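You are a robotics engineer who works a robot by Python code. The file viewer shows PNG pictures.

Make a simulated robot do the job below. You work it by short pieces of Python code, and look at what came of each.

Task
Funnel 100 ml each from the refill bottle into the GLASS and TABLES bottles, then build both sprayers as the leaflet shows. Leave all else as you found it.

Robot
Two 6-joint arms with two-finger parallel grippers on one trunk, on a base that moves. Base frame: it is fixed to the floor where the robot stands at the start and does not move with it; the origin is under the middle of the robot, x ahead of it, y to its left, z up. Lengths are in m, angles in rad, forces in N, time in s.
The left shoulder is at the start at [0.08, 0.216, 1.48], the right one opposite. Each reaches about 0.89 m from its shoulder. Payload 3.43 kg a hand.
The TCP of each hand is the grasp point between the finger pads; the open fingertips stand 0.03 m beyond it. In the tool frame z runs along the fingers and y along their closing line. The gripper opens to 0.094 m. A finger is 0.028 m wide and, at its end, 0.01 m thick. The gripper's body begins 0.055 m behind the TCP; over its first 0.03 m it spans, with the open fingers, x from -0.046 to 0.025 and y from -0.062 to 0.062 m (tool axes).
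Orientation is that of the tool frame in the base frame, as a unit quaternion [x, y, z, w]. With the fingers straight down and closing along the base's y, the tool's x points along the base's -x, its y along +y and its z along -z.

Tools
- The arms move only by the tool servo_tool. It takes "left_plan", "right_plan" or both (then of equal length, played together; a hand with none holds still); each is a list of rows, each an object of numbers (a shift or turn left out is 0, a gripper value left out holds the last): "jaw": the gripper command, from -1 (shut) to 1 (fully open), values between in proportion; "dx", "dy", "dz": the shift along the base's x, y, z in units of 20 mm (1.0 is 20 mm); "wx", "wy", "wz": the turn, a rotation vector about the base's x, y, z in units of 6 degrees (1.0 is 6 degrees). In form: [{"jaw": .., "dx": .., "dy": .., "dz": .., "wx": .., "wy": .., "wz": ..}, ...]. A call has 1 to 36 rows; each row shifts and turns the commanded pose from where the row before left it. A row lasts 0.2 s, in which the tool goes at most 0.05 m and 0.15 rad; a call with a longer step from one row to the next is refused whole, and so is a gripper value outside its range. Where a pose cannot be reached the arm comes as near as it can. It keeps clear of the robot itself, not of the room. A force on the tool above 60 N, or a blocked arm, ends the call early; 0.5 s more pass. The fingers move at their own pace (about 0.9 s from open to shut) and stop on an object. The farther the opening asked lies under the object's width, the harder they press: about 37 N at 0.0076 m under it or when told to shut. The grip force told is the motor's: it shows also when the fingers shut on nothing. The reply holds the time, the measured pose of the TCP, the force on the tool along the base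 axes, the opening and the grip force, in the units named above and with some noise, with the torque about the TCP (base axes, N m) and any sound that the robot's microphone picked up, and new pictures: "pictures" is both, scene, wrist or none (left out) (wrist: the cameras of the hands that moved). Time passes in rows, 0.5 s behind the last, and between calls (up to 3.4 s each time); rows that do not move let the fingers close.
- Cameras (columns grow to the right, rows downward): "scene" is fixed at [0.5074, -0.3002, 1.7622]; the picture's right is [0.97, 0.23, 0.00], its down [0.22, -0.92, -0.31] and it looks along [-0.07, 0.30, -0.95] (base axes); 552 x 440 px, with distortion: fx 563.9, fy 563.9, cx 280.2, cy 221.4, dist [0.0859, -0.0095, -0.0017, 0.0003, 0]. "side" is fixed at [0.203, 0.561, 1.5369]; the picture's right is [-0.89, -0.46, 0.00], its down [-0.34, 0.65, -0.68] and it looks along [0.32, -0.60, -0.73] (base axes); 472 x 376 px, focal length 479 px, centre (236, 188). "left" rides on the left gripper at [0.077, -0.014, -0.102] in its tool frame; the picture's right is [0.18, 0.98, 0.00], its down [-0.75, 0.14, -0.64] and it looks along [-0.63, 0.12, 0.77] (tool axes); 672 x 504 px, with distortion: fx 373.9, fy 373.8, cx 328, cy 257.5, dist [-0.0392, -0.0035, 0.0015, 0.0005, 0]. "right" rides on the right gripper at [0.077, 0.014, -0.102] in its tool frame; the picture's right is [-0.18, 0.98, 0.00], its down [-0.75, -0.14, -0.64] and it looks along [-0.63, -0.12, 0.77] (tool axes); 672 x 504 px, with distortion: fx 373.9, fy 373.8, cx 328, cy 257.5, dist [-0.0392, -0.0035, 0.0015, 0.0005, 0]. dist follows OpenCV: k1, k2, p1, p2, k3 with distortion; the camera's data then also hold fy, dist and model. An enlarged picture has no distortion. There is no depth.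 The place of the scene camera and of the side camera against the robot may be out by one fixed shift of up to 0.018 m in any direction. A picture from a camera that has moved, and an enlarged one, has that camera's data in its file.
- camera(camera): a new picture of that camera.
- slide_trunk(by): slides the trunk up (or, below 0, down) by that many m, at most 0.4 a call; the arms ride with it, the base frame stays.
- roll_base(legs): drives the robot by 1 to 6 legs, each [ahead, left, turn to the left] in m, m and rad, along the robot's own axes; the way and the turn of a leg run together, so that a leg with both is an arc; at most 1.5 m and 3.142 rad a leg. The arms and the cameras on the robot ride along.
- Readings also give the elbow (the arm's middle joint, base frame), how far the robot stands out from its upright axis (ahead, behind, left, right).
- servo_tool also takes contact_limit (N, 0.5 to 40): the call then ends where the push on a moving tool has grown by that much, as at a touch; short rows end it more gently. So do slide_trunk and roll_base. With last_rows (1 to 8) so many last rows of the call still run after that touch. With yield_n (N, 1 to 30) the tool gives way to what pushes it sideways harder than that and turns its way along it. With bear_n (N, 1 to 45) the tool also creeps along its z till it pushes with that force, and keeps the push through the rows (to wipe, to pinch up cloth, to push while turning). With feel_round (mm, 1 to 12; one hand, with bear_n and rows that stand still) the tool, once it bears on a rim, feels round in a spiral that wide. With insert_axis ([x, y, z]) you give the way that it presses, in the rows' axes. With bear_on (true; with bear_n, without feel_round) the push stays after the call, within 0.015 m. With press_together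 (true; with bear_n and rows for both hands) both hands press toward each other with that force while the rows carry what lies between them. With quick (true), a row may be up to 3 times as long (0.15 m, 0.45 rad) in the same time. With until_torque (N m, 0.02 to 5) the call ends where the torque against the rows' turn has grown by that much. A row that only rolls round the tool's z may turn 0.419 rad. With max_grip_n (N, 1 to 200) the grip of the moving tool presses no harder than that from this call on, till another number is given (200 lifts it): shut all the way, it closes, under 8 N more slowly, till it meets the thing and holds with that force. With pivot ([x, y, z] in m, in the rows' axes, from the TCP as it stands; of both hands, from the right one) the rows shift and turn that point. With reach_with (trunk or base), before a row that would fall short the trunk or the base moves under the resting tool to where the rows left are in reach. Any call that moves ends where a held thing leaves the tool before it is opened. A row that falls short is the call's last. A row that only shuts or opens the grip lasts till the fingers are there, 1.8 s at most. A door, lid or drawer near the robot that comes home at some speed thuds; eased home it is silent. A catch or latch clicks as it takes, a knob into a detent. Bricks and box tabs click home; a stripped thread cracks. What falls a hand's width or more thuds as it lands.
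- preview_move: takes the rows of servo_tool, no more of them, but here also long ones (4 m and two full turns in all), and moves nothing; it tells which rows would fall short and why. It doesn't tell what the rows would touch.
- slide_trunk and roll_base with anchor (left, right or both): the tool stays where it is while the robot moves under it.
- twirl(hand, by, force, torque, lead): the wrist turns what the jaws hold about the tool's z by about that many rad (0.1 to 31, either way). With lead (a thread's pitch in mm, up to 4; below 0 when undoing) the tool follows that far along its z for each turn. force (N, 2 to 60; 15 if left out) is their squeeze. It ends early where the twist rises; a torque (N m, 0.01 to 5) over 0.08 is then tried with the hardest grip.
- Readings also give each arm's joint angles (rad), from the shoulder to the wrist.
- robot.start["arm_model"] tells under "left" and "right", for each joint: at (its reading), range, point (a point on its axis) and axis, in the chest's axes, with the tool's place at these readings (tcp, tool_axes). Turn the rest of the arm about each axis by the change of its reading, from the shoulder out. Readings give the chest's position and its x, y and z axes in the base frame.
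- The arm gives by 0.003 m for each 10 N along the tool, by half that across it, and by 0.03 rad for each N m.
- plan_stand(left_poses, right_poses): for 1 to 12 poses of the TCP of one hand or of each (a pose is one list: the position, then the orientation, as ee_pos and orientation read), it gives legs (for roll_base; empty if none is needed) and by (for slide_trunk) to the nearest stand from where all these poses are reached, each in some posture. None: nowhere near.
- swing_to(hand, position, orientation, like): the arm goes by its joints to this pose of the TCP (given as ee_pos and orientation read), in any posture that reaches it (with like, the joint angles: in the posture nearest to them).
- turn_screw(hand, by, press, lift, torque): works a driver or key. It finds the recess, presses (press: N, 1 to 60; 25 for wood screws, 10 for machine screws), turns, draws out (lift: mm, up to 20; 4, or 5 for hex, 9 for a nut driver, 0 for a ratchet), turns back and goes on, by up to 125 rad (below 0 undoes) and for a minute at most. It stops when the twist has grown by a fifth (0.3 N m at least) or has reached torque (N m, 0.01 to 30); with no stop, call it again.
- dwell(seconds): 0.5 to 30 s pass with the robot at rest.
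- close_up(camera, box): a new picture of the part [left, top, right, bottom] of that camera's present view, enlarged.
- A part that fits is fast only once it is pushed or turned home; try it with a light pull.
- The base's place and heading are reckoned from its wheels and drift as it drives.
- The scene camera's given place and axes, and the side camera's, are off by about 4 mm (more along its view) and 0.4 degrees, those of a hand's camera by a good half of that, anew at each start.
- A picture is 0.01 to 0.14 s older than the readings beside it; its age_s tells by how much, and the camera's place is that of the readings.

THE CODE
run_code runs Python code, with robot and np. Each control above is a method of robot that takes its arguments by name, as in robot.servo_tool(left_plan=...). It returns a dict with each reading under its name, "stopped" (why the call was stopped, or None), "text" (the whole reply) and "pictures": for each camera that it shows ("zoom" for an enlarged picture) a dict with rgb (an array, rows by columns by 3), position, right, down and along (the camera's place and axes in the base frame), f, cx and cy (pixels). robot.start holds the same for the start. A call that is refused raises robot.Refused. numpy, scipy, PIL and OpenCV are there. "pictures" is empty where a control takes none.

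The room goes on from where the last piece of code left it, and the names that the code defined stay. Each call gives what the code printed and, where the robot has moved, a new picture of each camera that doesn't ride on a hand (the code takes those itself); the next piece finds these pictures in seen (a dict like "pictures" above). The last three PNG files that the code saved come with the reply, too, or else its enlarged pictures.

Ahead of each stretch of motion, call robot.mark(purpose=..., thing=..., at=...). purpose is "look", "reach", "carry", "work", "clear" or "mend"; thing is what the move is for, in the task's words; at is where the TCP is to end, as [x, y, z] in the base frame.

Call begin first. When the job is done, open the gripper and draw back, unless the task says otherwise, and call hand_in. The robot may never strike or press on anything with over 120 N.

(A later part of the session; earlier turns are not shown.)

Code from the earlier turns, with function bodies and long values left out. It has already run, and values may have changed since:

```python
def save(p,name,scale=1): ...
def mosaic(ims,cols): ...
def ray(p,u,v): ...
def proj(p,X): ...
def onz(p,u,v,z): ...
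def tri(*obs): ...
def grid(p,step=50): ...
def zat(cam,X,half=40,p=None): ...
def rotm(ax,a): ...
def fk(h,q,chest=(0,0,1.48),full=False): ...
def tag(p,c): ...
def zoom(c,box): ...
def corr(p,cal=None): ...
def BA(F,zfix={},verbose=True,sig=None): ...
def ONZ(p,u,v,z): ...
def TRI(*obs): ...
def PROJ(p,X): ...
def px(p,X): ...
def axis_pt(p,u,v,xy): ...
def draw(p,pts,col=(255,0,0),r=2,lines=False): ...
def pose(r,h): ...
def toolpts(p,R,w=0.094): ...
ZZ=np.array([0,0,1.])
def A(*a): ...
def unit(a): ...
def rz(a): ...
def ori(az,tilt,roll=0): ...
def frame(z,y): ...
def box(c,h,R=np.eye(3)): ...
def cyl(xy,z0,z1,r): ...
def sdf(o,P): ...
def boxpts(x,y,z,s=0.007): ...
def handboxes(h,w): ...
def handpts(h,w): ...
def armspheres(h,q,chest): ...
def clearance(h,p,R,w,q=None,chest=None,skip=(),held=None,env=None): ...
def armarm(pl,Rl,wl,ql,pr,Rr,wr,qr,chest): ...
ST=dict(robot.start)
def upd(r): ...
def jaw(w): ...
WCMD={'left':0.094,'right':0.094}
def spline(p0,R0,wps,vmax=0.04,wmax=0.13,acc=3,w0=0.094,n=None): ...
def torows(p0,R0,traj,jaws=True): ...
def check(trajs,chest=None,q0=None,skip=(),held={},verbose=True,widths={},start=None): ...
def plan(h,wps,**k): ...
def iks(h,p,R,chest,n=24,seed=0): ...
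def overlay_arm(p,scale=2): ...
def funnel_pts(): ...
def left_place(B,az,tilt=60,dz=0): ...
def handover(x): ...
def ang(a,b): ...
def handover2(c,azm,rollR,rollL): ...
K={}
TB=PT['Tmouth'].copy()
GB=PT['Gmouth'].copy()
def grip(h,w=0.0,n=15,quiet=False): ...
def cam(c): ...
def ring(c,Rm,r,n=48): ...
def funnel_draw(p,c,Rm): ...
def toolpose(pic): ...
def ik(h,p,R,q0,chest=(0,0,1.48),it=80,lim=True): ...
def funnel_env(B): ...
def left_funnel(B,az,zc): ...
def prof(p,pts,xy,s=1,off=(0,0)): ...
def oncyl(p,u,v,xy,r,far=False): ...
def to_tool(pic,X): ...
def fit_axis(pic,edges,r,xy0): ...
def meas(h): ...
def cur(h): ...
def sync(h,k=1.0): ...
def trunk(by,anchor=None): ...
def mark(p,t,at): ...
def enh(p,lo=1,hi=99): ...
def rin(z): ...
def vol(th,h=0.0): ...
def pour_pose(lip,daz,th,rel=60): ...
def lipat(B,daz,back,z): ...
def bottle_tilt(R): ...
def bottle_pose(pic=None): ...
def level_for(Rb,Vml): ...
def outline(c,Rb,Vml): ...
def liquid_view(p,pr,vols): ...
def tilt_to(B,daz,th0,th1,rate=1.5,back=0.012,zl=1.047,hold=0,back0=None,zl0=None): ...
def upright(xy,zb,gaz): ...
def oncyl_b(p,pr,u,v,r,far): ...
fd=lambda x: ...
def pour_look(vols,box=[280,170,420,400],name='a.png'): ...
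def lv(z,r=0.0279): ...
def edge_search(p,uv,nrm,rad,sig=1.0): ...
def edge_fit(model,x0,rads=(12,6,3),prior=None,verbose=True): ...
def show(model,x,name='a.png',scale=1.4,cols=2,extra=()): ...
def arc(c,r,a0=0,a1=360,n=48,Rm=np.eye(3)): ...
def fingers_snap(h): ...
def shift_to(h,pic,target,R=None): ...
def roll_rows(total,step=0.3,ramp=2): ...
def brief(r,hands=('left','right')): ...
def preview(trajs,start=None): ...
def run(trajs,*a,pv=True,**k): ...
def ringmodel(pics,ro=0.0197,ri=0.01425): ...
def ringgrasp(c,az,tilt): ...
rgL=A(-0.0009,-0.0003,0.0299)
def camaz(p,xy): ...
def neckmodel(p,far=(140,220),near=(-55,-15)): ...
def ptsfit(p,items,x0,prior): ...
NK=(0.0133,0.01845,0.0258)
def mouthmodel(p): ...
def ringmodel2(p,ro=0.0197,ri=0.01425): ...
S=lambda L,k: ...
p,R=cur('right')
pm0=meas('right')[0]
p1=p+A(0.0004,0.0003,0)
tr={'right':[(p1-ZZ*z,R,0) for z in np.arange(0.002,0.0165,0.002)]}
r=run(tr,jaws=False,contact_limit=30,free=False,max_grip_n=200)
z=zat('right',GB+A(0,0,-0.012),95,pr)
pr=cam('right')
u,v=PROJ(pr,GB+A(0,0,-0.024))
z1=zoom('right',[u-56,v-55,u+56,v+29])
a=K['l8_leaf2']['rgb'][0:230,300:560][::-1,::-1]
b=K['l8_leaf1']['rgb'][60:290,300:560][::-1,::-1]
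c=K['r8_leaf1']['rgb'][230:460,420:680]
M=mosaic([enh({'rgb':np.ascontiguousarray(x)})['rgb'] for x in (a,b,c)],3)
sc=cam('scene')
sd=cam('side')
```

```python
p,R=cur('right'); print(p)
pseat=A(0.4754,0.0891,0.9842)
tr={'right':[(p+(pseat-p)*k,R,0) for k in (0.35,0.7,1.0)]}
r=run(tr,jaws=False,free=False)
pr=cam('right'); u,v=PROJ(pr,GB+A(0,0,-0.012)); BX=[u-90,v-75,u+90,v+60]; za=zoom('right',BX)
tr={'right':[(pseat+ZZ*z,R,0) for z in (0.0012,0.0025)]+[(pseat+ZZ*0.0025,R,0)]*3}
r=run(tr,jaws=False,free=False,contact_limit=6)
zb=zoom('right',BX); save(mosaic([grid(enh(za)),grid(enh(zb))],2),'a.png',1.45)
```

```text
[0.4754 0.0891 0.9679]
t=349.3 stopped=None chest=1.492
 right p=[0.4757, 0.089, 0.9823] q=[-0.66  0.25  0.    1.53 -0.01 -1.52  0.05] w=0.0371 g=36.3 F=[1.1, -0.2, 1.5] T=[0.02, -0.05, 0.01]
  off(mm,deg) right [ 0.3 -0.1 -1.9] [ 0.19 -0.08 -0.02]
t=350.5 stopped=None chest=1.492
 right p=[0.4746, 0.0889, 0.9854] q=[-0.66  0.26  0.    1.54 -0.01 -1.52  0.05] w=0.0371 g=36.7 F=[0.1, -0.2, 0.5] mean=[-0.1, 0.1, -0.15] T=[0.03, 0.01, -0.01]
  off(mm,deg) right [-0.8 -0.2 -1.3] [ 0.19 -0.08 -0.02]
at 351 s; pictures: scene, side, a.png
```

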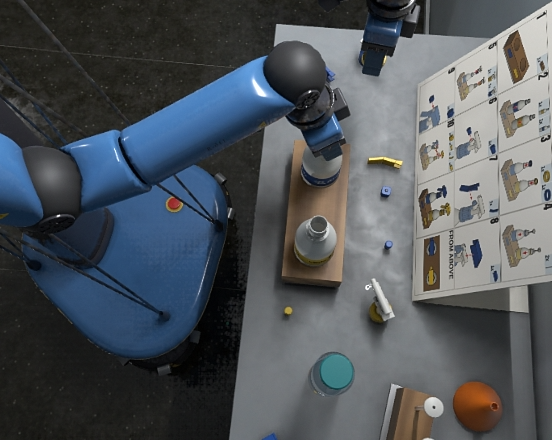

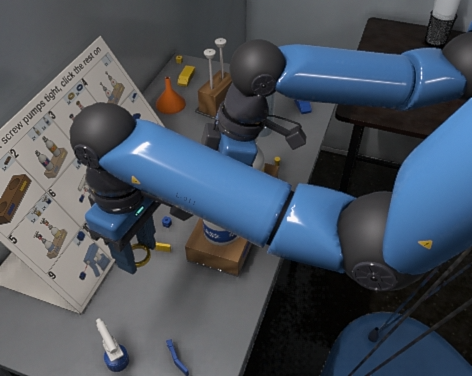

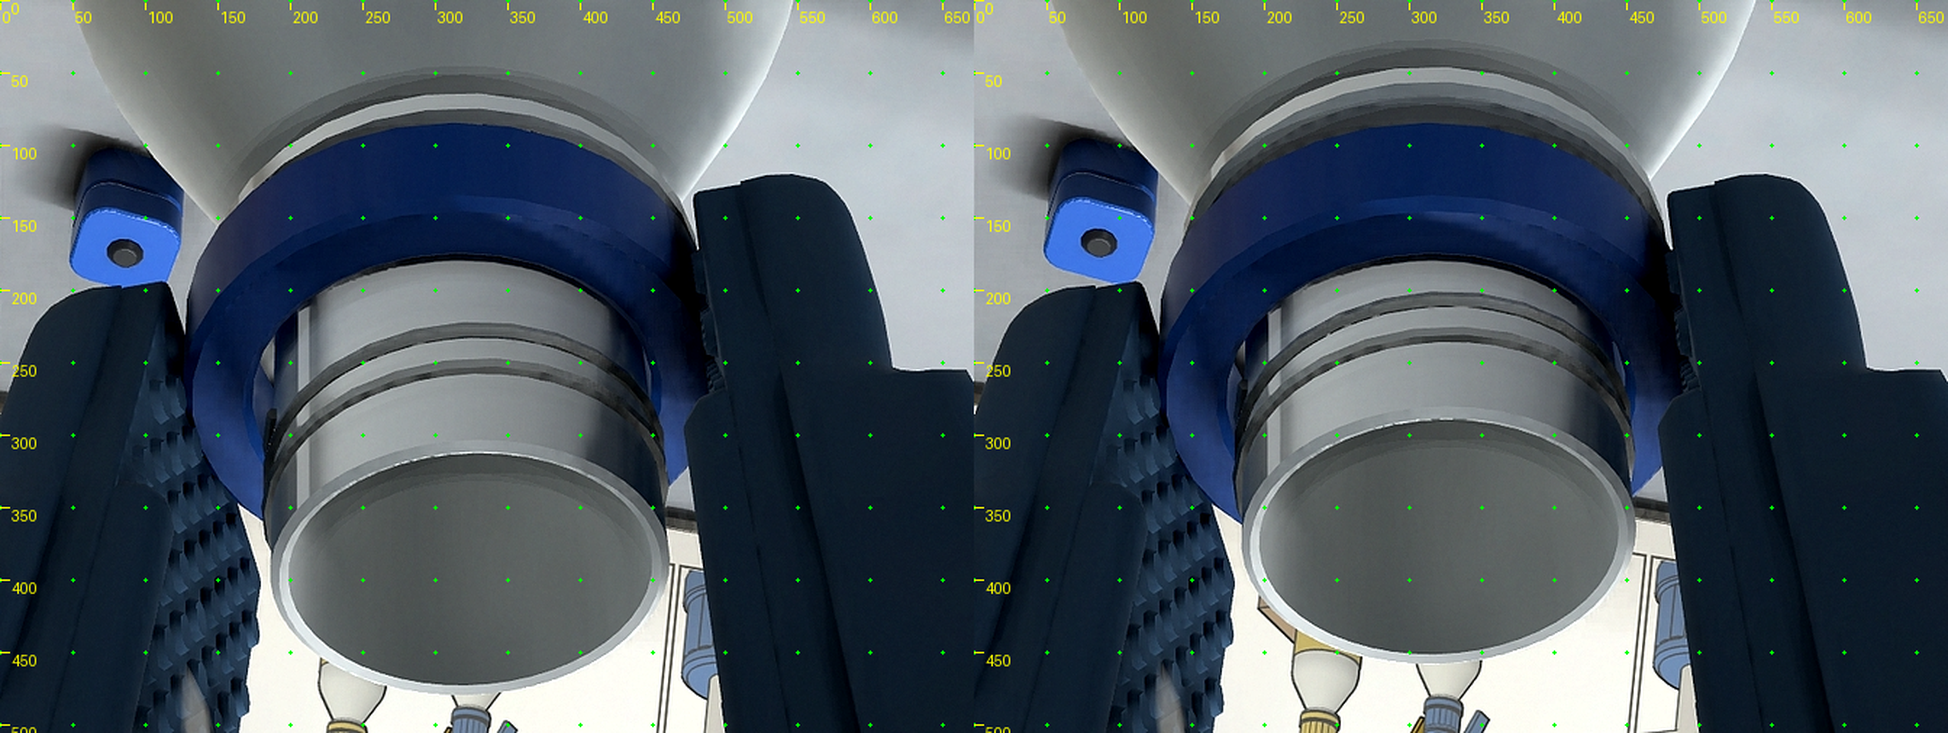

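```python
p,R=cur('right')
r=run({'right':[(pseat+ZZ*0.001,R,0),(pseat,R,0)]},jaws=False,free=False)
TU1=A(0.698,-0.2599,0.965); TU2=A(0.6983,-0.3105,0.9656)
qR=np.array(ST['right_joint angles'])
def tubegrasp(c,az,tilt,bite=0.0065):
    "c: top centre of the disc; the finger's low corner ends bite under the top"
    R=ori(az,tilt); corner=A(0.0135,0,0.0295)
    return np.array(c)-ZZ*bite-R@corner,R
for tilt in (30,40,50,60):
    for name,B,azs in (('G',GB,(35,55)),('T',TB,(20,45))):
        for az in azs:
            s=''
            for dz in (0.17,0.0035):
                p,R=tubegrasp(B+ZZ*dz,az,tilt); q,e=ik('right',p,R,qR,(0,0,1.492)); s+=' %s e=%.3f'%(np.round(q,2),e)
            print(tilt,name,az,s)
    for name,T in (('t1',TU1),('t2',TU2)):
        for az in (-35,0,25,45):
            p,R=tubegrasp(T,az,tilt); q,e=ik('right',p,R,qR,(0,0,1.492))
            print('    ',tilt,name,az,np.round(q,2),round(e,3),clearance('right',p,R,0.04,q,A(0,0,1.492),skip=('tube'+name[1],'tube'+name[1]+'h'))[:2])
```

```text
t=351.2 stopped=None chest=1.492
 right p=[0.4746, 0.0881, 0.9829] q=[-0.66  0.25  0.    1.53 -0.01 -1.52  0.05] w=0.0371 g=36.7 F=[-0.4, -0.3, 1.4] T=[0.03, -0.02, 0.0]
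  off(mm,deg) right [-0.8 -1.  -1.3] [ 0.19 -0.08 -0.02]
30 G 35  [-0.67  0.29  0.    2.04 -0.03 -1.81  0.04] e=0.000 [-0.67  0.12  0.    1.71 -0.03 -1.31  0.06] e=0.000
30 G 55  [-0.58  0.31  0.    2.02  0.19 -1.83 -0.28] e=0.000 [-0.58  0.13  0.    1.69  0.19 -1.34 -0.38] e=0.000
30 T 20  [-0.39  0.17  0.    2.22 -0.02 -1.87  0.03] e=0.000 [-0.39 -0.03  0.    1.88 -0.02 -1.33  0.04] e=0.000
30 T 45  [-0.26  0.2   0.    2.18  0.27 -1.9  -0.37] e=0.000 [-0.26  0.    0.    1.85  0.26 -1.39 -0.51] e=0.000
     30 t1 -35 [-0.03  0.52  0.    1.07 -0.33 -1.18  0.7 ] 0.0 [(0.0036, 'tube2h', 'finger'), (0.0112, 'tube2', 'finger')]
     30 t1 0 [ 0.09  0.46  0.    1.17  0.05 -1.11 -0.1 ] 0.0 [(0.0079, 'tube2h', 'finger'), (0.013, 'rcap', 'cam')]
     30 t1 25 [ 0.17  0.52  0.    1.08  0.31 -1.18 -0.66] 0.0 [(0.0089, 'tube2h', 'finger'), (0.0161, 'tube2', 'finger')]
     30 t1 45 [ 0.22  0.62  0.    0.91  0.46 -1.26 -1.08] 0.0 [(0.015, 'tube2h', 'finger'), (0.0236, 'tube2', 'finger')]
     30 t2 -35 [ 0.06  0.53  0.    1.07 -0.29 -1.15  0.6 ] 0.0 [(0.0121, 'tube1h', 'finger'), (0.0154, 'rcap', 'cam')]
     30 t2 0 [ 0.18  0.49  0.    1.13  0.1  -1.11 -0.2 ] 0.0 [(0.0074, 'tube1h', 'finger'), (0.0148, 'rcap', 'cam')]
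     30 t2 25 [ 0.26  0.56  0.    1.02  0.35 -1.18 -0.77] 0.0 [(0.0037, 'tube1h', 'finger'), (0.0133, 'tube1', 'finger')]
     30 t2 45 [ 0.3   0.68  0.    0.8   0.48 -1.26 -1.19] 0.0 [(0.0052, 'tube1h', 'finger'), (0.0119, 'tube1', 'finger')]
40 G 35  [-0.68  0.18  0.    2.13 -0.04 -1.61  0.05] e=0.000 [-0.68  0.01  0.    1.77 -0.05 -1.08  0.07] e=0.000
40 G 55  [-0.54  0.2   0.    2.1   0.26 -1.64 -0.31] e=0.000 [-0.54  0.04  0.    1.74  0.29 -1.14 -0.45] e=0.000
40 T 20  [-0.39  0.05  0.    2.29 -0.03 -1.64  0.03] e=0.000 [-0.39 -0.13  0.    1.92 -0.03 -1.09  0.05] e=0.000
40 T 45  [-0.21  0.09  0.    2.24  0.36 -1.71 -0.41] e=0.000 [-0.21 -0.09  0.    1.87  0.39 -1.2  -0.61] e=0.000
     40 t1 -35 [-0.07  0.44  0.    1.15 -0.48 -1.06  0.81] 0.0 [(0.0072, 'tube2h', 'finger'), (0.0148, 'tube2', 'finger')]
     40 t1 0 [ 0.09  0.36  0.    1.27  0.07 -0.93 -0.11] 0.0 [(-0.0113, 'rcap', 'cam'), (0.0079, 'tube2h', 'finger')]
     40 t1 25 [ 0.21  0.43  0.    1.16  0.46 -1.05 -0.77] 0.0 [(0.0075, 'tube2h', 'finger'), (0.0134, 'tube2', 'finger')]
     40 t1 45 [ 0.27  0.56  0.    0.94  0.65 -1.19 -1.2 ] 0.0 [(0.0113, 'tube2h', 'finger'), (0.0193, 'tube2', 'finger')]
     40 t2 -35 [ 0.03  0.43  0.    1.16 -0.43 -1.02  0.7 ] 0.0 [(0.0062, 'rcap', 'cam'), (0.0092, 'tube1h', 'finger')]
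     40 t2 0 [ 0.2   0.38  0.    1.24  0.16 -0.94 -0.24] 0.0 [(0.006, 'rcap', 'cam'), (0.0074, 'tube1h', 'finger')]
     40 t2 25 [ 0.3   0.47  0.    1.09  0.52 -1.07 -0.88] 0.0 [(0.0057, 'tube1h', 'finger'), (0.0149, 'tube1', 'finger')]
     40 t2 45 [ 0.36  0.63  0.    0.82  0.68 -1.21 -1.31] 0.0 [(0.009, 'tube1h', 'finger'), (0.0162, 'tube1', 'finger')]
50 G 35  [-0.68  0.06  0.    2.18 -0.06 -1.36  0.06] e=0.000 [-0.68 -0.07  0.    1.77 -0.07 -0.83  0.1 ] e=0.000
50 G 55  [-0.51  0.08  0.    2.14  0.35 -1.42 -0.36] e=0.000 [-0.51 -0.04  0.    1.74  0.43 -0.93 -0.57] e=0.000
50 T 20  [-0.4  -0.08  0.    2.33 -0.04 -1.38  0.04] e=0.000 [-0.4  -0.22  0.    1.91 -0.05 -0.82  0.07] e=0.000
50 T 45  [-0.15 -0.03  0.    2.27  0.47 -1.49 -0.48] e=0.000 [-0.15 -0.16  0.    1.86  0.56 -1.01 -0.76] e=0.000
     50 t1 -35 [-0.11  0.37  0.    1.17 -0.68 -0.93  0.97] 0.0 [(0.01, 'tube2h', 'finger'), (0.0185, 'tube2', 'finger')]
     50 t1 0 [ 0.1   0.27  0.    1.32  0.12 -0.72 -0.15] 0.0 [(-0.0135, 'rcap', 'cam'), (-0.0108, 'refill', 'cam')]
     50 t1 25 [ 0.25  0.36  0.    1.18  0.66 -0.91 -0.92] 0.0 [(0.0054, 'tube2h', 'finger'), (0.011, 'tube2', 'finger')]
     50 t1 45 [ 0.32  0.53  0.    0.91  0.86 -1.13 -1.36] 0.0 [(0.0076, 'tube2h', 'finger'), (0.0145, 'tube2', 'finger')]
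     50 t2 -35 [-0.01  0.36  0.    1.18 -0.62 -0.87  0.86] 0.0 [(-0.0007, 'refill', 'cam'), (0.0031, 'rcap', 'stalk')]
     50 t2 0 [ 0.21  0.29  0.    1.28  0.24 -0.73 -0.32] 0.0 [(-0.0002, 'refill', 'cam'), (0.0059, 'rcap', 'cam')]
     50 t2 25 [ 0.35  0.41  0.    1.11  0.72 -0.96 -1.04] 0.0 [(0.0074, 'tube1h', 'finger'), (0.0166, 'tube1', 'finger')]
     50 t2 45 [ 0.41  0.61  0.    0.77  0.89 -1.16 -1.47] 0.0 [(0.0129, 'tube1h', 'finger'), (0.0209, 'tube1', 'finger')]
60 G 35  [-0.69 -0.06  0.    2.19 -0.08 -1.09  0.07] e=0.000 [-0.69 -0.14  0.    1.74 -0.13 -0.56  0.15] e=0.000
60 G 55  [-0.47 -0.02  0.    2.15  0.45 -1.18 -0.44] e=0.000 [-0.47 -0.1   0.    1.7   0.66 -0.72 -0.78] e=0.000
60 T 20  [-0.4  -0.2   0.    2.33 -0.05 -1.08  0.05] e=0.000 [-0.4  -0.28  0.    1.87 -0.09 -0.54  0.11] e=0.000
60 T 45  [-0.1  -0.13  0.    2.26  0.61 -1.27 -0.6 ] e=0.000 [-0.1  -0.21  0.    1.81  0.82 -0.85 -1.  ] e=0.000
     60 t1 -35 [-0.15  0.33  0.    1.13 -0.95 -0.82  1.21] 0.0 [(0.0039, 'rcap', 'body'), (0.0129, 'tube2h', 'finger')]
     60 t1 0 [ 0.1   0.2   0.    1.3   0.2  -0.47 -0.23] 0.0 [(-0.023, 'refill', 'cam'), (-0.0124, 'rcap', 'cam')]
     60 t1 25 [ 0.28  0.31  0.    1.15  0.93 -0.79 -1.17] 0.0 [(0.0023, 'tube2h', 'finger'), (0.0036, 'rcap', 'body')]
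     60 t1 45 [ 0.36  0.52  0.    0.82  1.1  -1.09 -1.57] 0.0 [(0.004, 'tube2h', 'finger'), (0.0092, 'tube2', 'finger')]
     60 t2 -35 [-0.04  0.31  0.    1.15 -0.89 -0.74  1.1 ] 0.0 [(-0.0008, 'refill', 'cam'), (0.0022, 'rcap', 'stalk')]
     60 t2 0 [ 0.22  0.23  0.    1.27  0.41 -0.5  -0.48] 0.0 [(-0.0011, 'refill', 'cam'), (0.0059, 'rcap', 'cam')]
     60 t2 25 [ 0.38  0.37  0.    1.06  0.99 -0.86 -1.28] 0.0 [(0.0091, 'tube1h', 'finger'), (0.0187, 'tube1', 'finger')]
     60 t2 45 [ 0.45  0.63  0.    0.63  1.13 -1.14 -1.69] 0.0 [(0.0161, 'tube1h', 'finger'), (0.025, 'tube1', 'finger')]
at 351 s; pictures: scene, side
```

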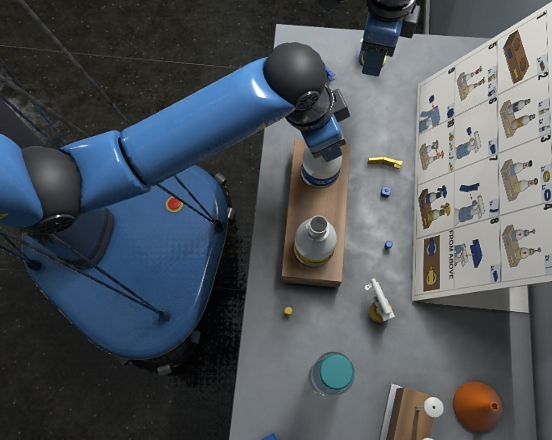

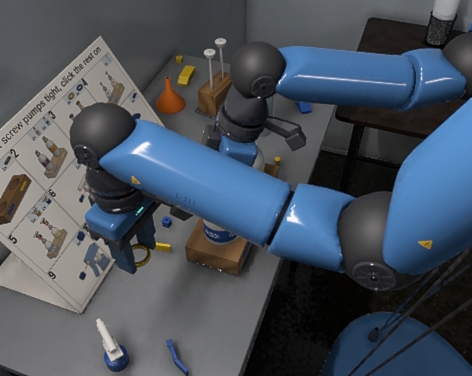

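```python
def delay(h,t,k): 
    p,R=cur(h); return [(p,R,WCMD[h])]*k+list(t)
pT1,RT1=tubegrasp(TU1,38,28)
p,R=cur('right'); WCMD['right']=0.052
tR=plan('right',[(p+A(0,0,0.035),R,0.052),(A(0.50,0.03,1.05),ori(33,18),0.046),(A(0.60,-0.15,1.06),ori(33,24),0.042),(pT1-RT1[:,2]*0.032,RT1,0.040)],vmax=0.042)
WCMD['right']=0.0
RL=rz(-25)@cur('left')[1]; hovL=TB+ZZ*0.010-RL@rgL
tL=plan('left',[(A(0.545,0.17,1.022),None),(A(0.53,0.03,1.03),None),(hovL,RL)],vmax=0.04)
tr={'right':tR,'left':delay('left',tL,6)}
print(len(tR),len(tL))
check(tr,widths={'left':0.038},held={'left':rgL+arc(A(0,0,0),0.02,n=12)},skip=('Gfl',)); print(preview(tr))
```

```text
14 12
rows 18 {'right': {'err': 0.0, 'dq': 0.15, 'marg': 0.33, 'err_i': 17, 'dq_i': 11, 'j': (5, 3)}, 'left': {'err': 0.0, 'dq': 0.08, 'marg': 0.11, 'err_i': 17, 'j': (5, 10), 'dq_i': 9}} armarm (0.073, 'rightmotor', 'leftbody', 0)
  near: [('l', 'Tneck', 0.0102, 'finger', 17), ('r', 'Gneck', 0.0108, 'finger', 0), ('r', 'tube2h', 0.0204, 'finger', 13), ('r', 'tube1h', 0.0229, 'finger', 13), ('r', 'tube2', 0.0254, 'finger', 13), ('r', 'tube1', 0.029, 'finger', 12), ('r', 'Gsh', 0.0297, 'finger', 0)]
  q: {'right': array([ 0.21,  0.55,  0.  ,  1.13,  0.38, -1.36, -0.89]), 'left': array([-0.57,  0.4 ,  0.  ,  1.43,  0.  , -1.83,  0.13])}
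every row is in reach
at 351 s; pictures: scene, side
```

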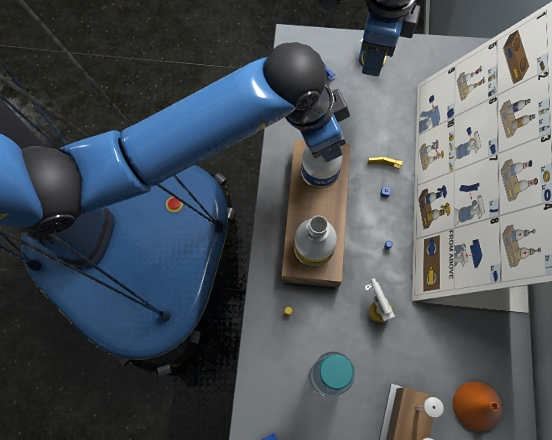

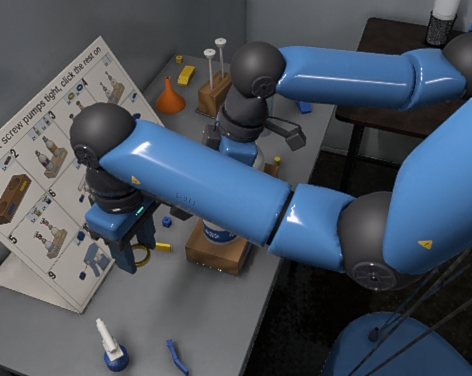

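```python
mark('clear','blue ring',pseat+ZZ*0.04)
grip('right',0.052,15)
mark('carry','yellow ring',hovL)
r=run(tr)
pl36=cam('left'); z36=enh(zat('left',TB+A(0,0,-0.003),100,pl36)); pr36=cam('right')
p,R=toolpose(z36); mr=ringmodel([z36]); xr=edge_fit(mr,p+R@rgL,rads=(6,3),prior=[1,1,0.0005]); print('ring tool',to_tool(z36,xr))
mn=neckmodel(z36,near=(-30,30))
save(grid(draw(z36,np.vstack([P for _,P in mn(np.r_[TB,NK])]+[P for _,P in mr(xr)]),r=0.6)),'a.png',2)
save(mosaic([pl36['rgb'],pr36['rgb']],2),'b.png',1.45)
```

```text
t=351.9 stopped=None chest=1.492
 right p=[0.4748, 0.0881, 0.9825] q=[-0.66  0.25  0.    1.53 -0.01 -1.52  0.05] w=0.0518 g=0.0 F=[-0.3, 0.1, 0.6] mean=[-0.22, -0.12, -0.2] T=[0.04, -0.01, -0.01]
t=355.9 stopped=None chest=1.493
 right p=[0.6836, -0.2697, 1.0178] q=[ 0.21  0.55  0.    1.13  0.38 -1.36 -0.9 ] w=0.0408 g=0.1 F=[-0.8, 0.6, -0.6] T=[0.0, 0.01, 0.04]
 left p=[0.497, -0.0472, 1.0134] q=[-0.56  0.4   0.    1.43  0.01 -1.83  0.12] w=0.0379 g=28.9 F=[-1.3, -0.5, -0.3] T=[-0.02, -0.03, 0.01]
  off(mm,deg) right [-1.   0.6 -1.3] [-0.09 -0.19  0.21]
  off(mm,deg) left [ 2.   1.5 -0.9] [-0.18  0.37 -0.18]
fit [ 0.4951 -0.0496  0.9829] median px 0.47 n 143
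ring tool [-0.0012 -0.0003  0.0306]
at 356 s; pictures: scene, side, a.png, b.png
```

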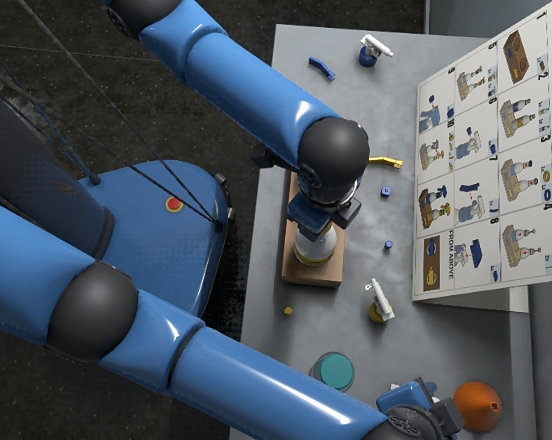

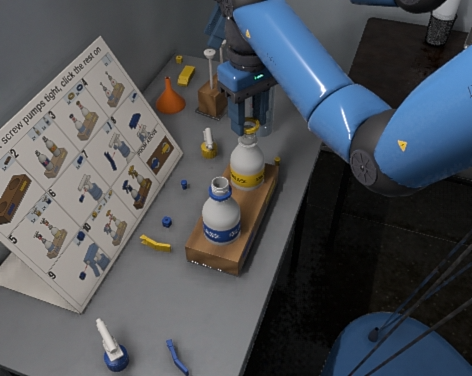

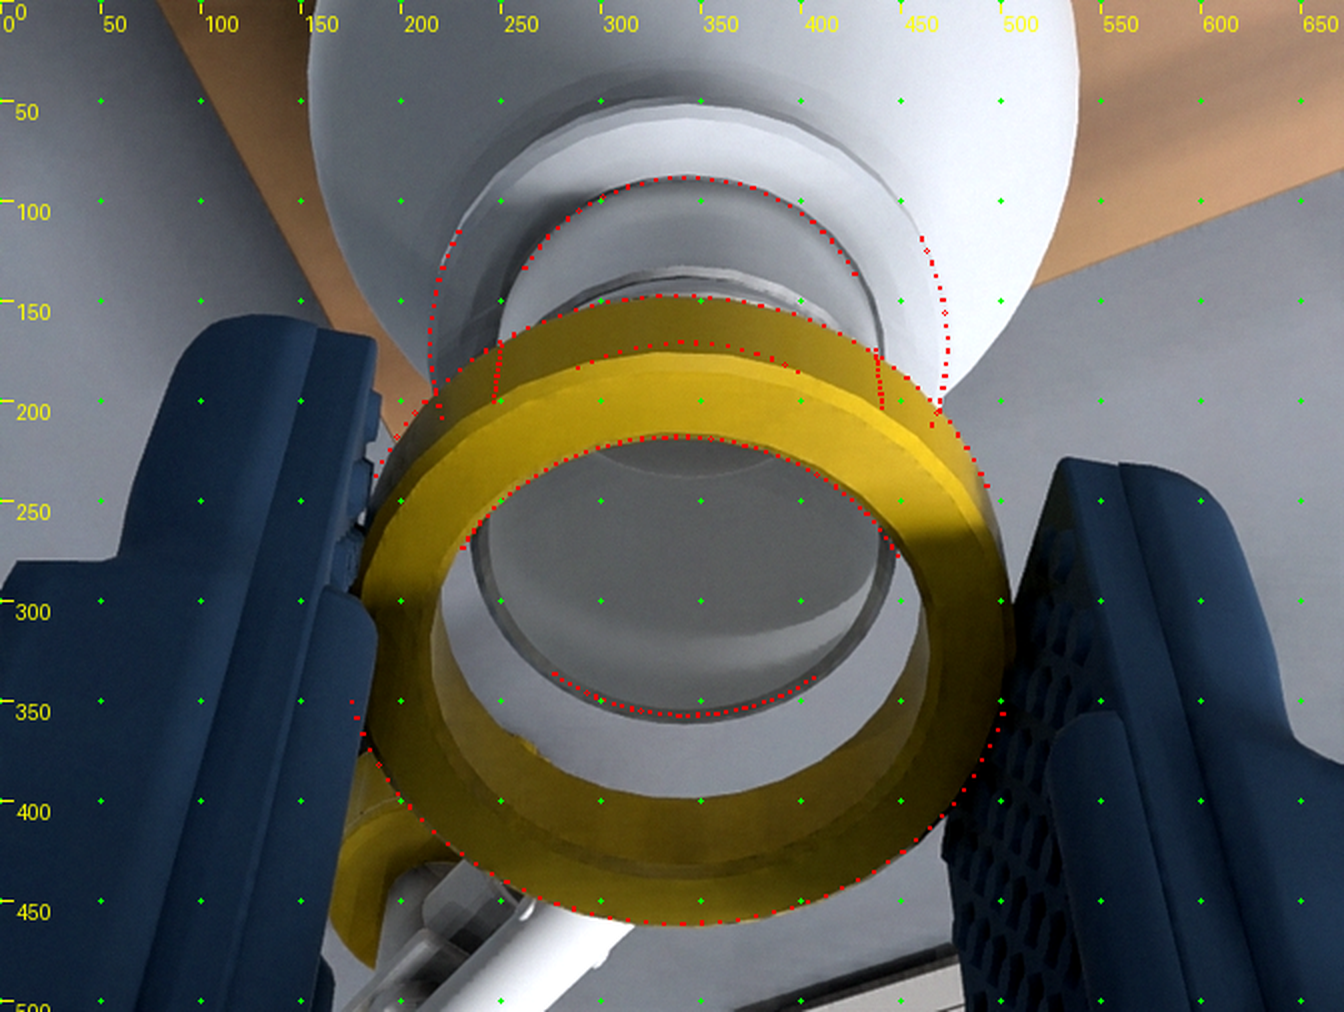

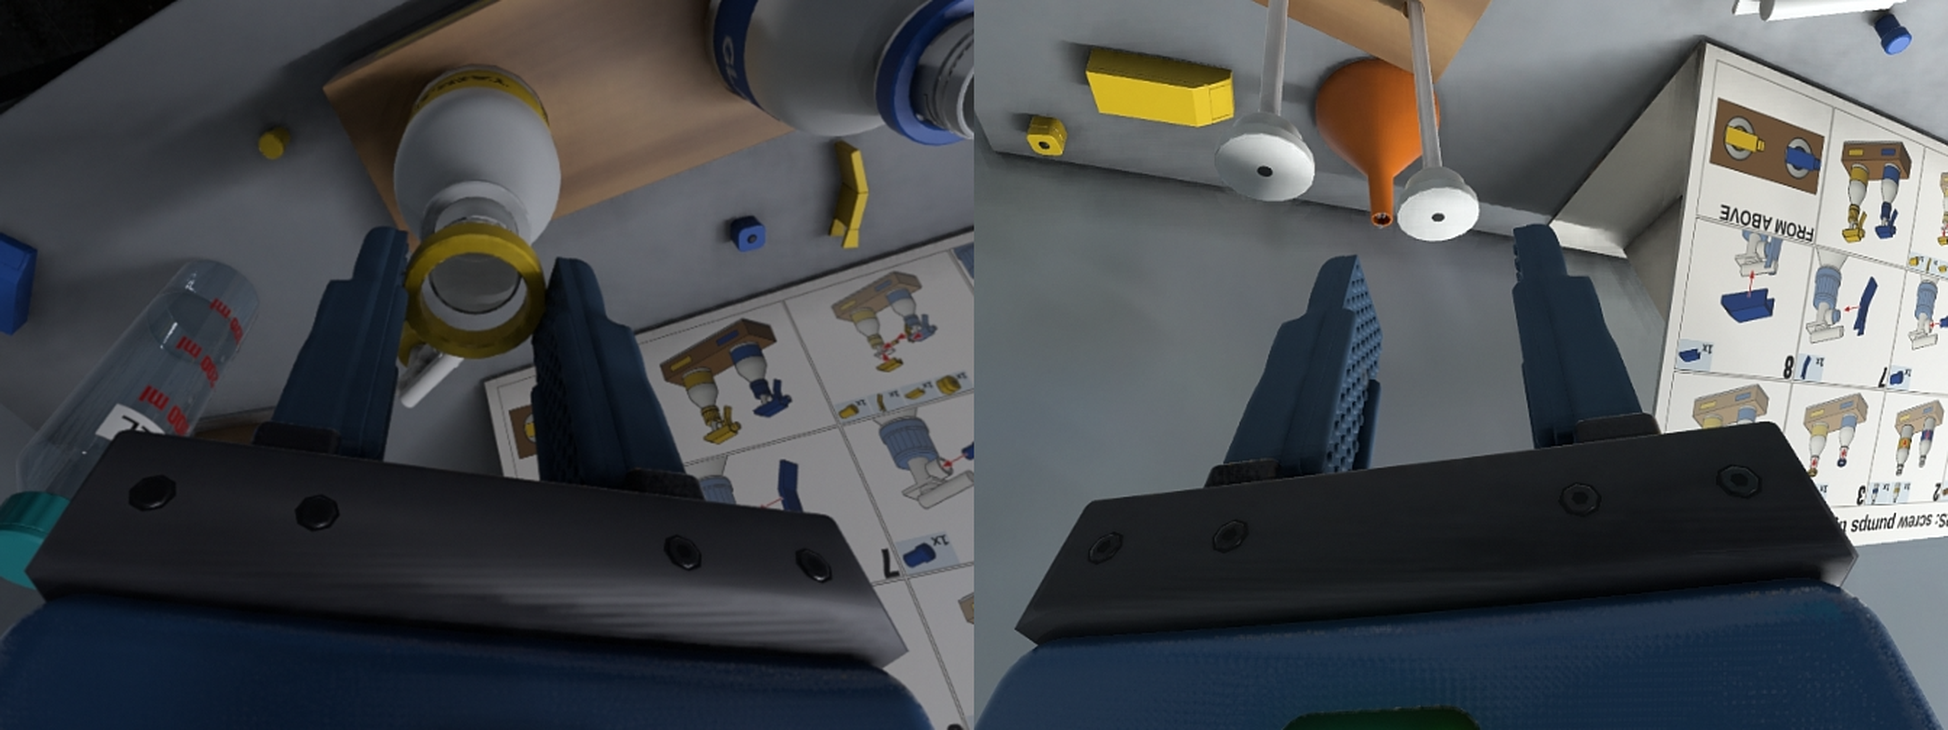

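```python
K['l36_ypist']=zat('left',A(0.4775,-0.1585,0.81),56,pl36); K['l36_trig']=zat('left',A(0.589,0.153,0.808),60,pl36); K['l36_noz']=zat('left',A(0.5991,0.0942,0.808),56,pl36)
K['r36_sh']=zat('right',A(0.83,-0.35,0.81),62,pr36); K['r36_noz']=zat('right',A(0.89,-0.408,0.81),56,pr36); K['r36_pist']=zat('right',A(0.6207,-0.005,0.808),56,pr36)
items=[(lambda x:arc(x[:3],NK[0],n=200),S([(471,555),(490,630),(560,695),(680,724),(790,700),(870,625),(895,560)],0.5)),
       (lambda x:arc(x[:3]-ZZ*x[3],NK[0],n=200),S([(500,335),(530,250),(600,196),(685,177),(780,203),(850,265),(882,335)],0.5))]
xn=ptsfit(z36,items,np.r_[TB,0.0255],[1,1,0.0007,0.001])
print('neck-ring',np.round((xn[:3]-xr)*1000,2))
xn2=edge_fit(lambda x:[(z36,arc(x[:3],NK[0],camaz(z36,x)+100,camaz(z36,x)+260,40)),(z36,arc(x[:3]-ZZ*x[3],NK[0],camaz(z36,x)-70,camaz(z36,x)+70,40))],xn,rads=(3,2),prior=[1,1,0.0007,0.001])
print('neck-ring',np.round((xn2[:3]-xr)*1000,2))
zg=zat('side',GB-ZZ*0.02,24); zg2=zat('left',GB-ZZ*0.02,60,pl36); zt=zat('side',TB,24)
save(mosaic([enh(zg)['rgb'],enh(zt)['rgb'],enh(zg2)['rgb']],3),'a.png',0.98)
```

```text
ptsfit [ 0.4948 -0.0494  0.977   0.0264] rms 1.65
neck-ring [-0.24  0.22 -5.87]
fit [ 0.4947 -0.0493  0.9769  0.0263] median px 0.13 n 84
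neck-ring [-0.38  0.32 -5.99]
at 356 s; pictures: a.png
```

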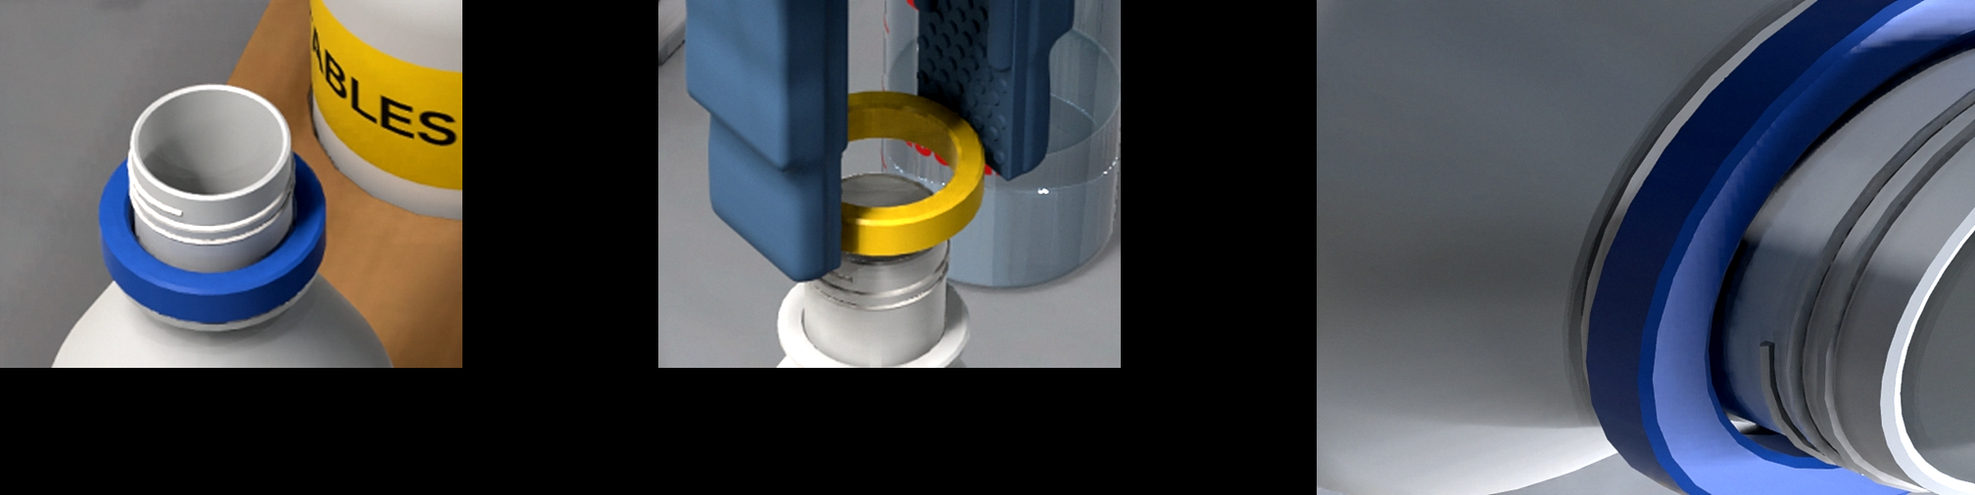

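```python
p,R=cur('left'); p1=p+A(0.0011,-0.0004,0); pm0=meas('left')[0]
tr={'left':[(p1+ZZ*z,R,0) for z in (-0.002,-0.005,-0.008,-0.011,-0.015,-0.020,-0.025,-0.029,-0.032,-0.034)]}
mark('work','yellow ring',p1-ZZ*0.033)
r=run(tr,jaws=False,contact_limit=5)
print('went',np.round((meas('left')[0]-pm0)*1000,1))
pl=cam('left'); z=zat('left',TB+A(0,0,-0.012),95,pl); zt=zat('side',TB-ZZ*0.02,24); save(mosaic([enh(z)['rgb'],enh(zt)['rgb']],2),'a.png',1.4)
```

```text
t=357.4 stopped=stopped in row 5 (left hand): the force on the tool changed by as much as was asked; the commanded pose now lies on the row's line, as far along as the tool got chest=1.494
 left p=[0.4961, -0.0486, 1.0065] q=[-0.56  0.4   0.    1.41  0.   -1.81  0.13] w=0.0379 g=28.2 F=[0.4, 0.0, 0.7] T=[-0.04, 0.03, -0.03]
 stopped in row 5 (left hand): the force on the tool changed by as much as was asked; the commanded pose now lies on the row's line, as far along as the tool got
  off(mm,deg) left [-0.6  0.  26.4] [-0.18  0.04 -0.13]
went [-0.9 -1.4 -6.9]
at 357 s; pictures: scene, side, a.png
```

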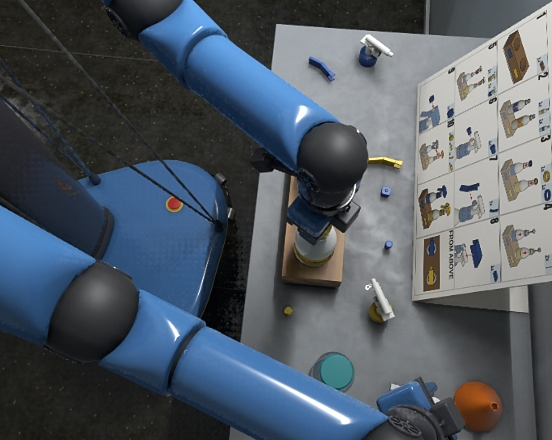

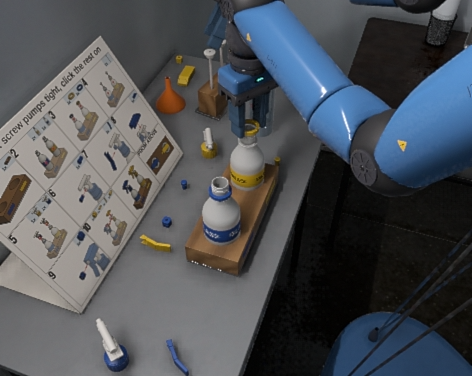

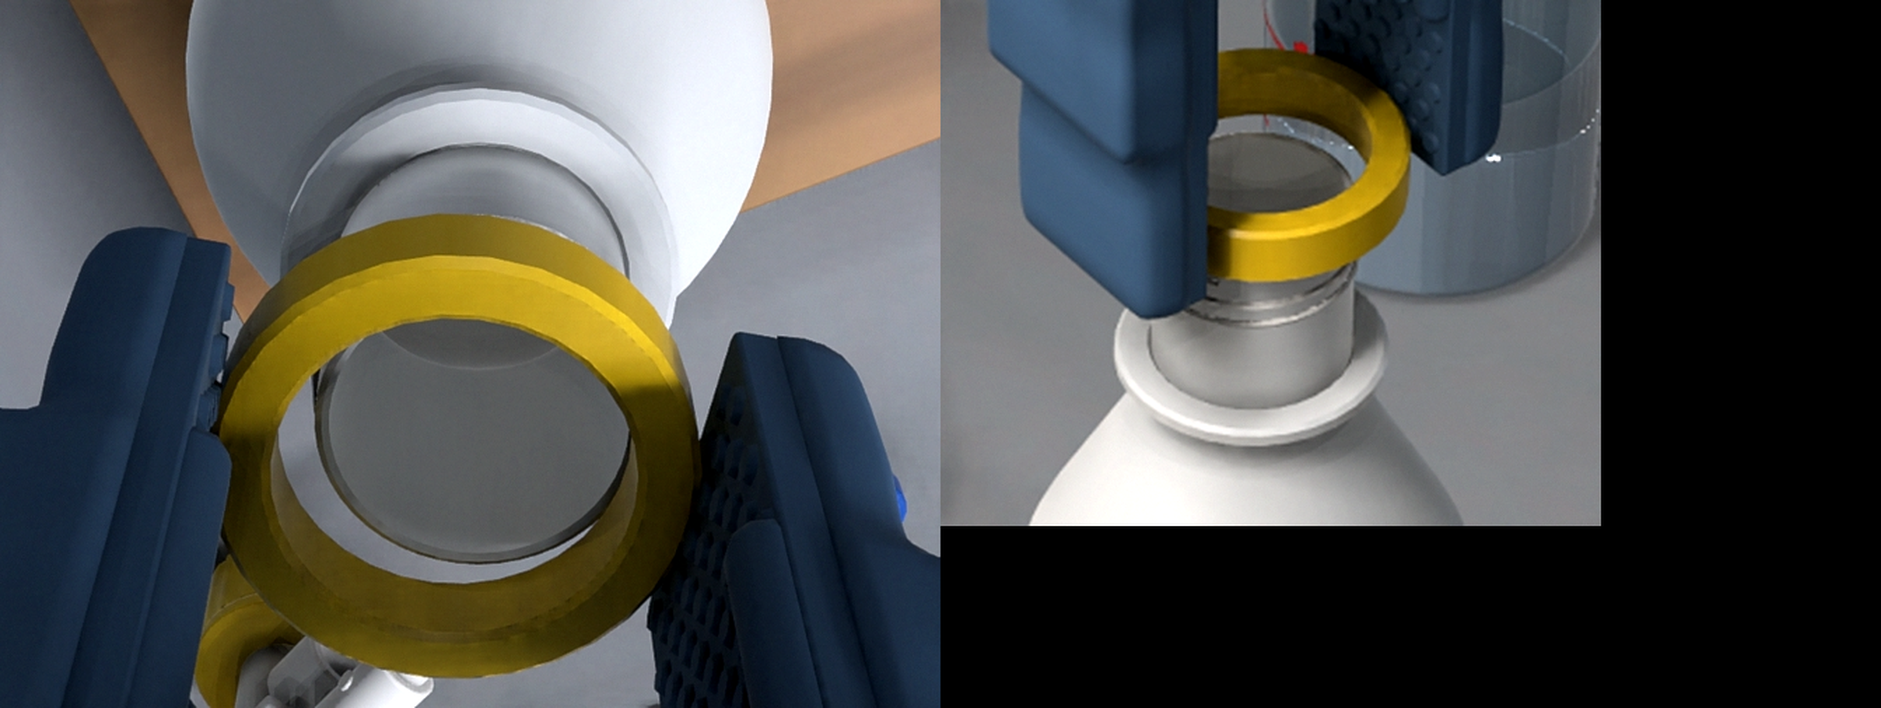

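```python
zz=enh(z); p,R=toolpose(zz); mr=ringmodel([zz]); xr=edge_fit(mr,p+R@A(-0.0012,-0.0003,0.0306),rads=(6,3),prior=[1,1,0.0005]); print('ring tool',to_tool(zz,xr))
NK=(0.0135,0.01845,0.0258)
items=[(lambda x:arc(x[:3],NK[0],n=200),S([(316,420),(335,490),(400,545),(470,563),(550,552),(605,513)],1/1.4)),
       (lambda x:arc(x[:3]-ZZ*x[3],NK[0],n=200),S([(345,220),(400,163),(485,142),(560,160),(610,210),(630,262)],1/1.4))]
xn=ptsfit(zz,items,np.r_[xr-ZZ*0.001,0.0255],[1,1,0.0007,0.001])
f=lambda x:[(zz,arc(x[:3],NK[0],camaz(zz,x)+110,camaz(zz,x)+240,40)),(zz,arc(x[:3]-ZZ*x[3],NK[0],camaz(zz,x)-60,camaz(zz,x)+60,40))]
xn=edge_fit(f,xn,rads=(3,2),prior=[1,1,0.0004,0.001])
print('neck-ring',np.round((xn[:3]-xr)*1000,2), cur('left')[0])
save(draw(zz,np.vstack([P for _,P in f(xn)]+[P for _,P in mr(xr)]),r=0.6),'a.png',1.5)
```

```text
fit [ 0.4957 -0.0517  0.9745] median px 0.47 n 145
ring tool [-0.0012 -0.0003  0.0305]
ptsfit [ 0.4946 -0.0491  0.9755  0.0258] rms 1.1
fit [ 0.4946 -0.0492  0.9755  0.0254] median px 0.35 n 81
neck-ring [-1.05  2.47  1.  ] [ 0.4967 -0.0486  1.0065]
at 357 s; pictures: a.png
```

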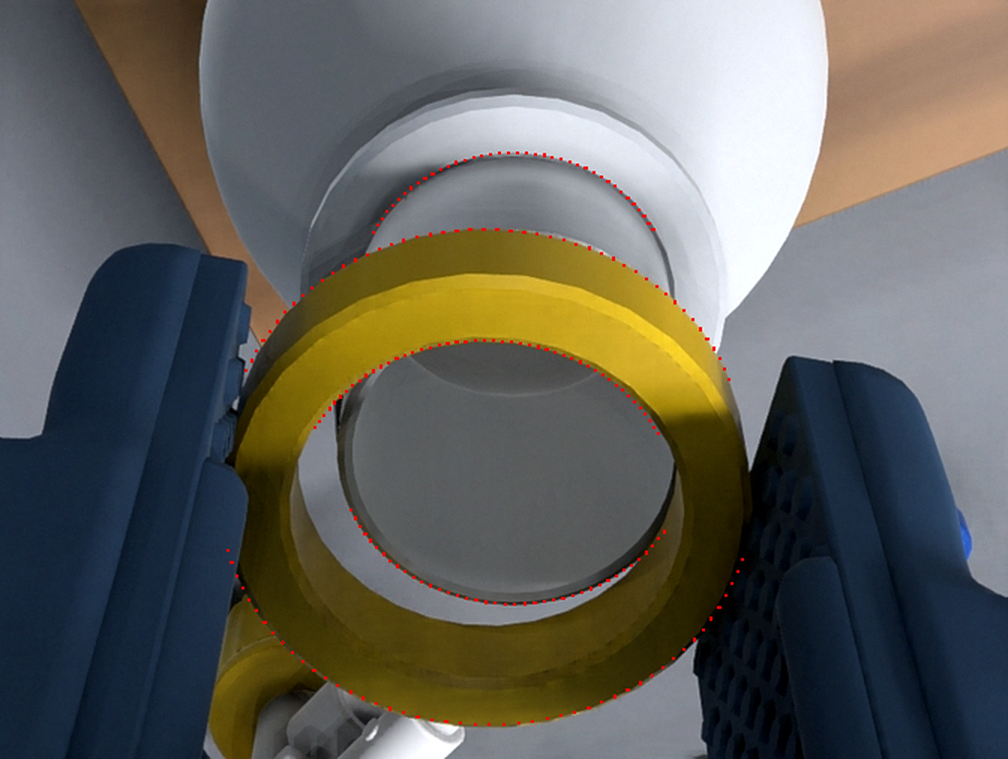

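```python
p,R=cur('left'); p1=p+A(-0.0005,0.0022,0); pm0=meas('left')[0]
tr={'left':[(p1+ZZ*z,R,0) for z in (0.0005,0.0005,-0.001,-0.003,-0.006,-0.011,-0.016,-0.020,-0.023,-0.025,-0.027,-0.029)]}
r=run(tr,jaws=False,contact_limit=12)
print('went',np.round((meas('left')[0]-pm0)*1000,1))
pl=cam('left'); z=zat('left',TB+A(0,0,-0.012),95,pl); zt=zat('side',TB-ZZ*0.02,24); save(mosaic([enh(z)['rgb'],enh(zt)['rgb']],2),'a.png',1.4)
```

```text
t=359.3 stopped=stopped in row 7 (left hand): the force on the tool changed by as much as was asked; the commanded pose now lies on the row's line, as far along as the tool got chest=1.494
 left p=[0.4964, -0.0469, 1.0053] q=[-0.56  0.39  0.    1.42  0.01 -1.8   0.12] w=0.0379 g=29.2 F=[0.1, -0.3, 0.4] T=[0.01, -0.01, 0.0]
 stopped in row 7 (left hand): the force on the tool changed by as much as was asked; the commanded pose now lies on the row's line, as far along as the tool got
  off(mm,deg) left [ 0.2 -0.5 27.8] [-0.36 -0.27 -0.13]
went [ 0.3  1.7 -1.2]
at 359 s; pictures: scene, side, a.png
```

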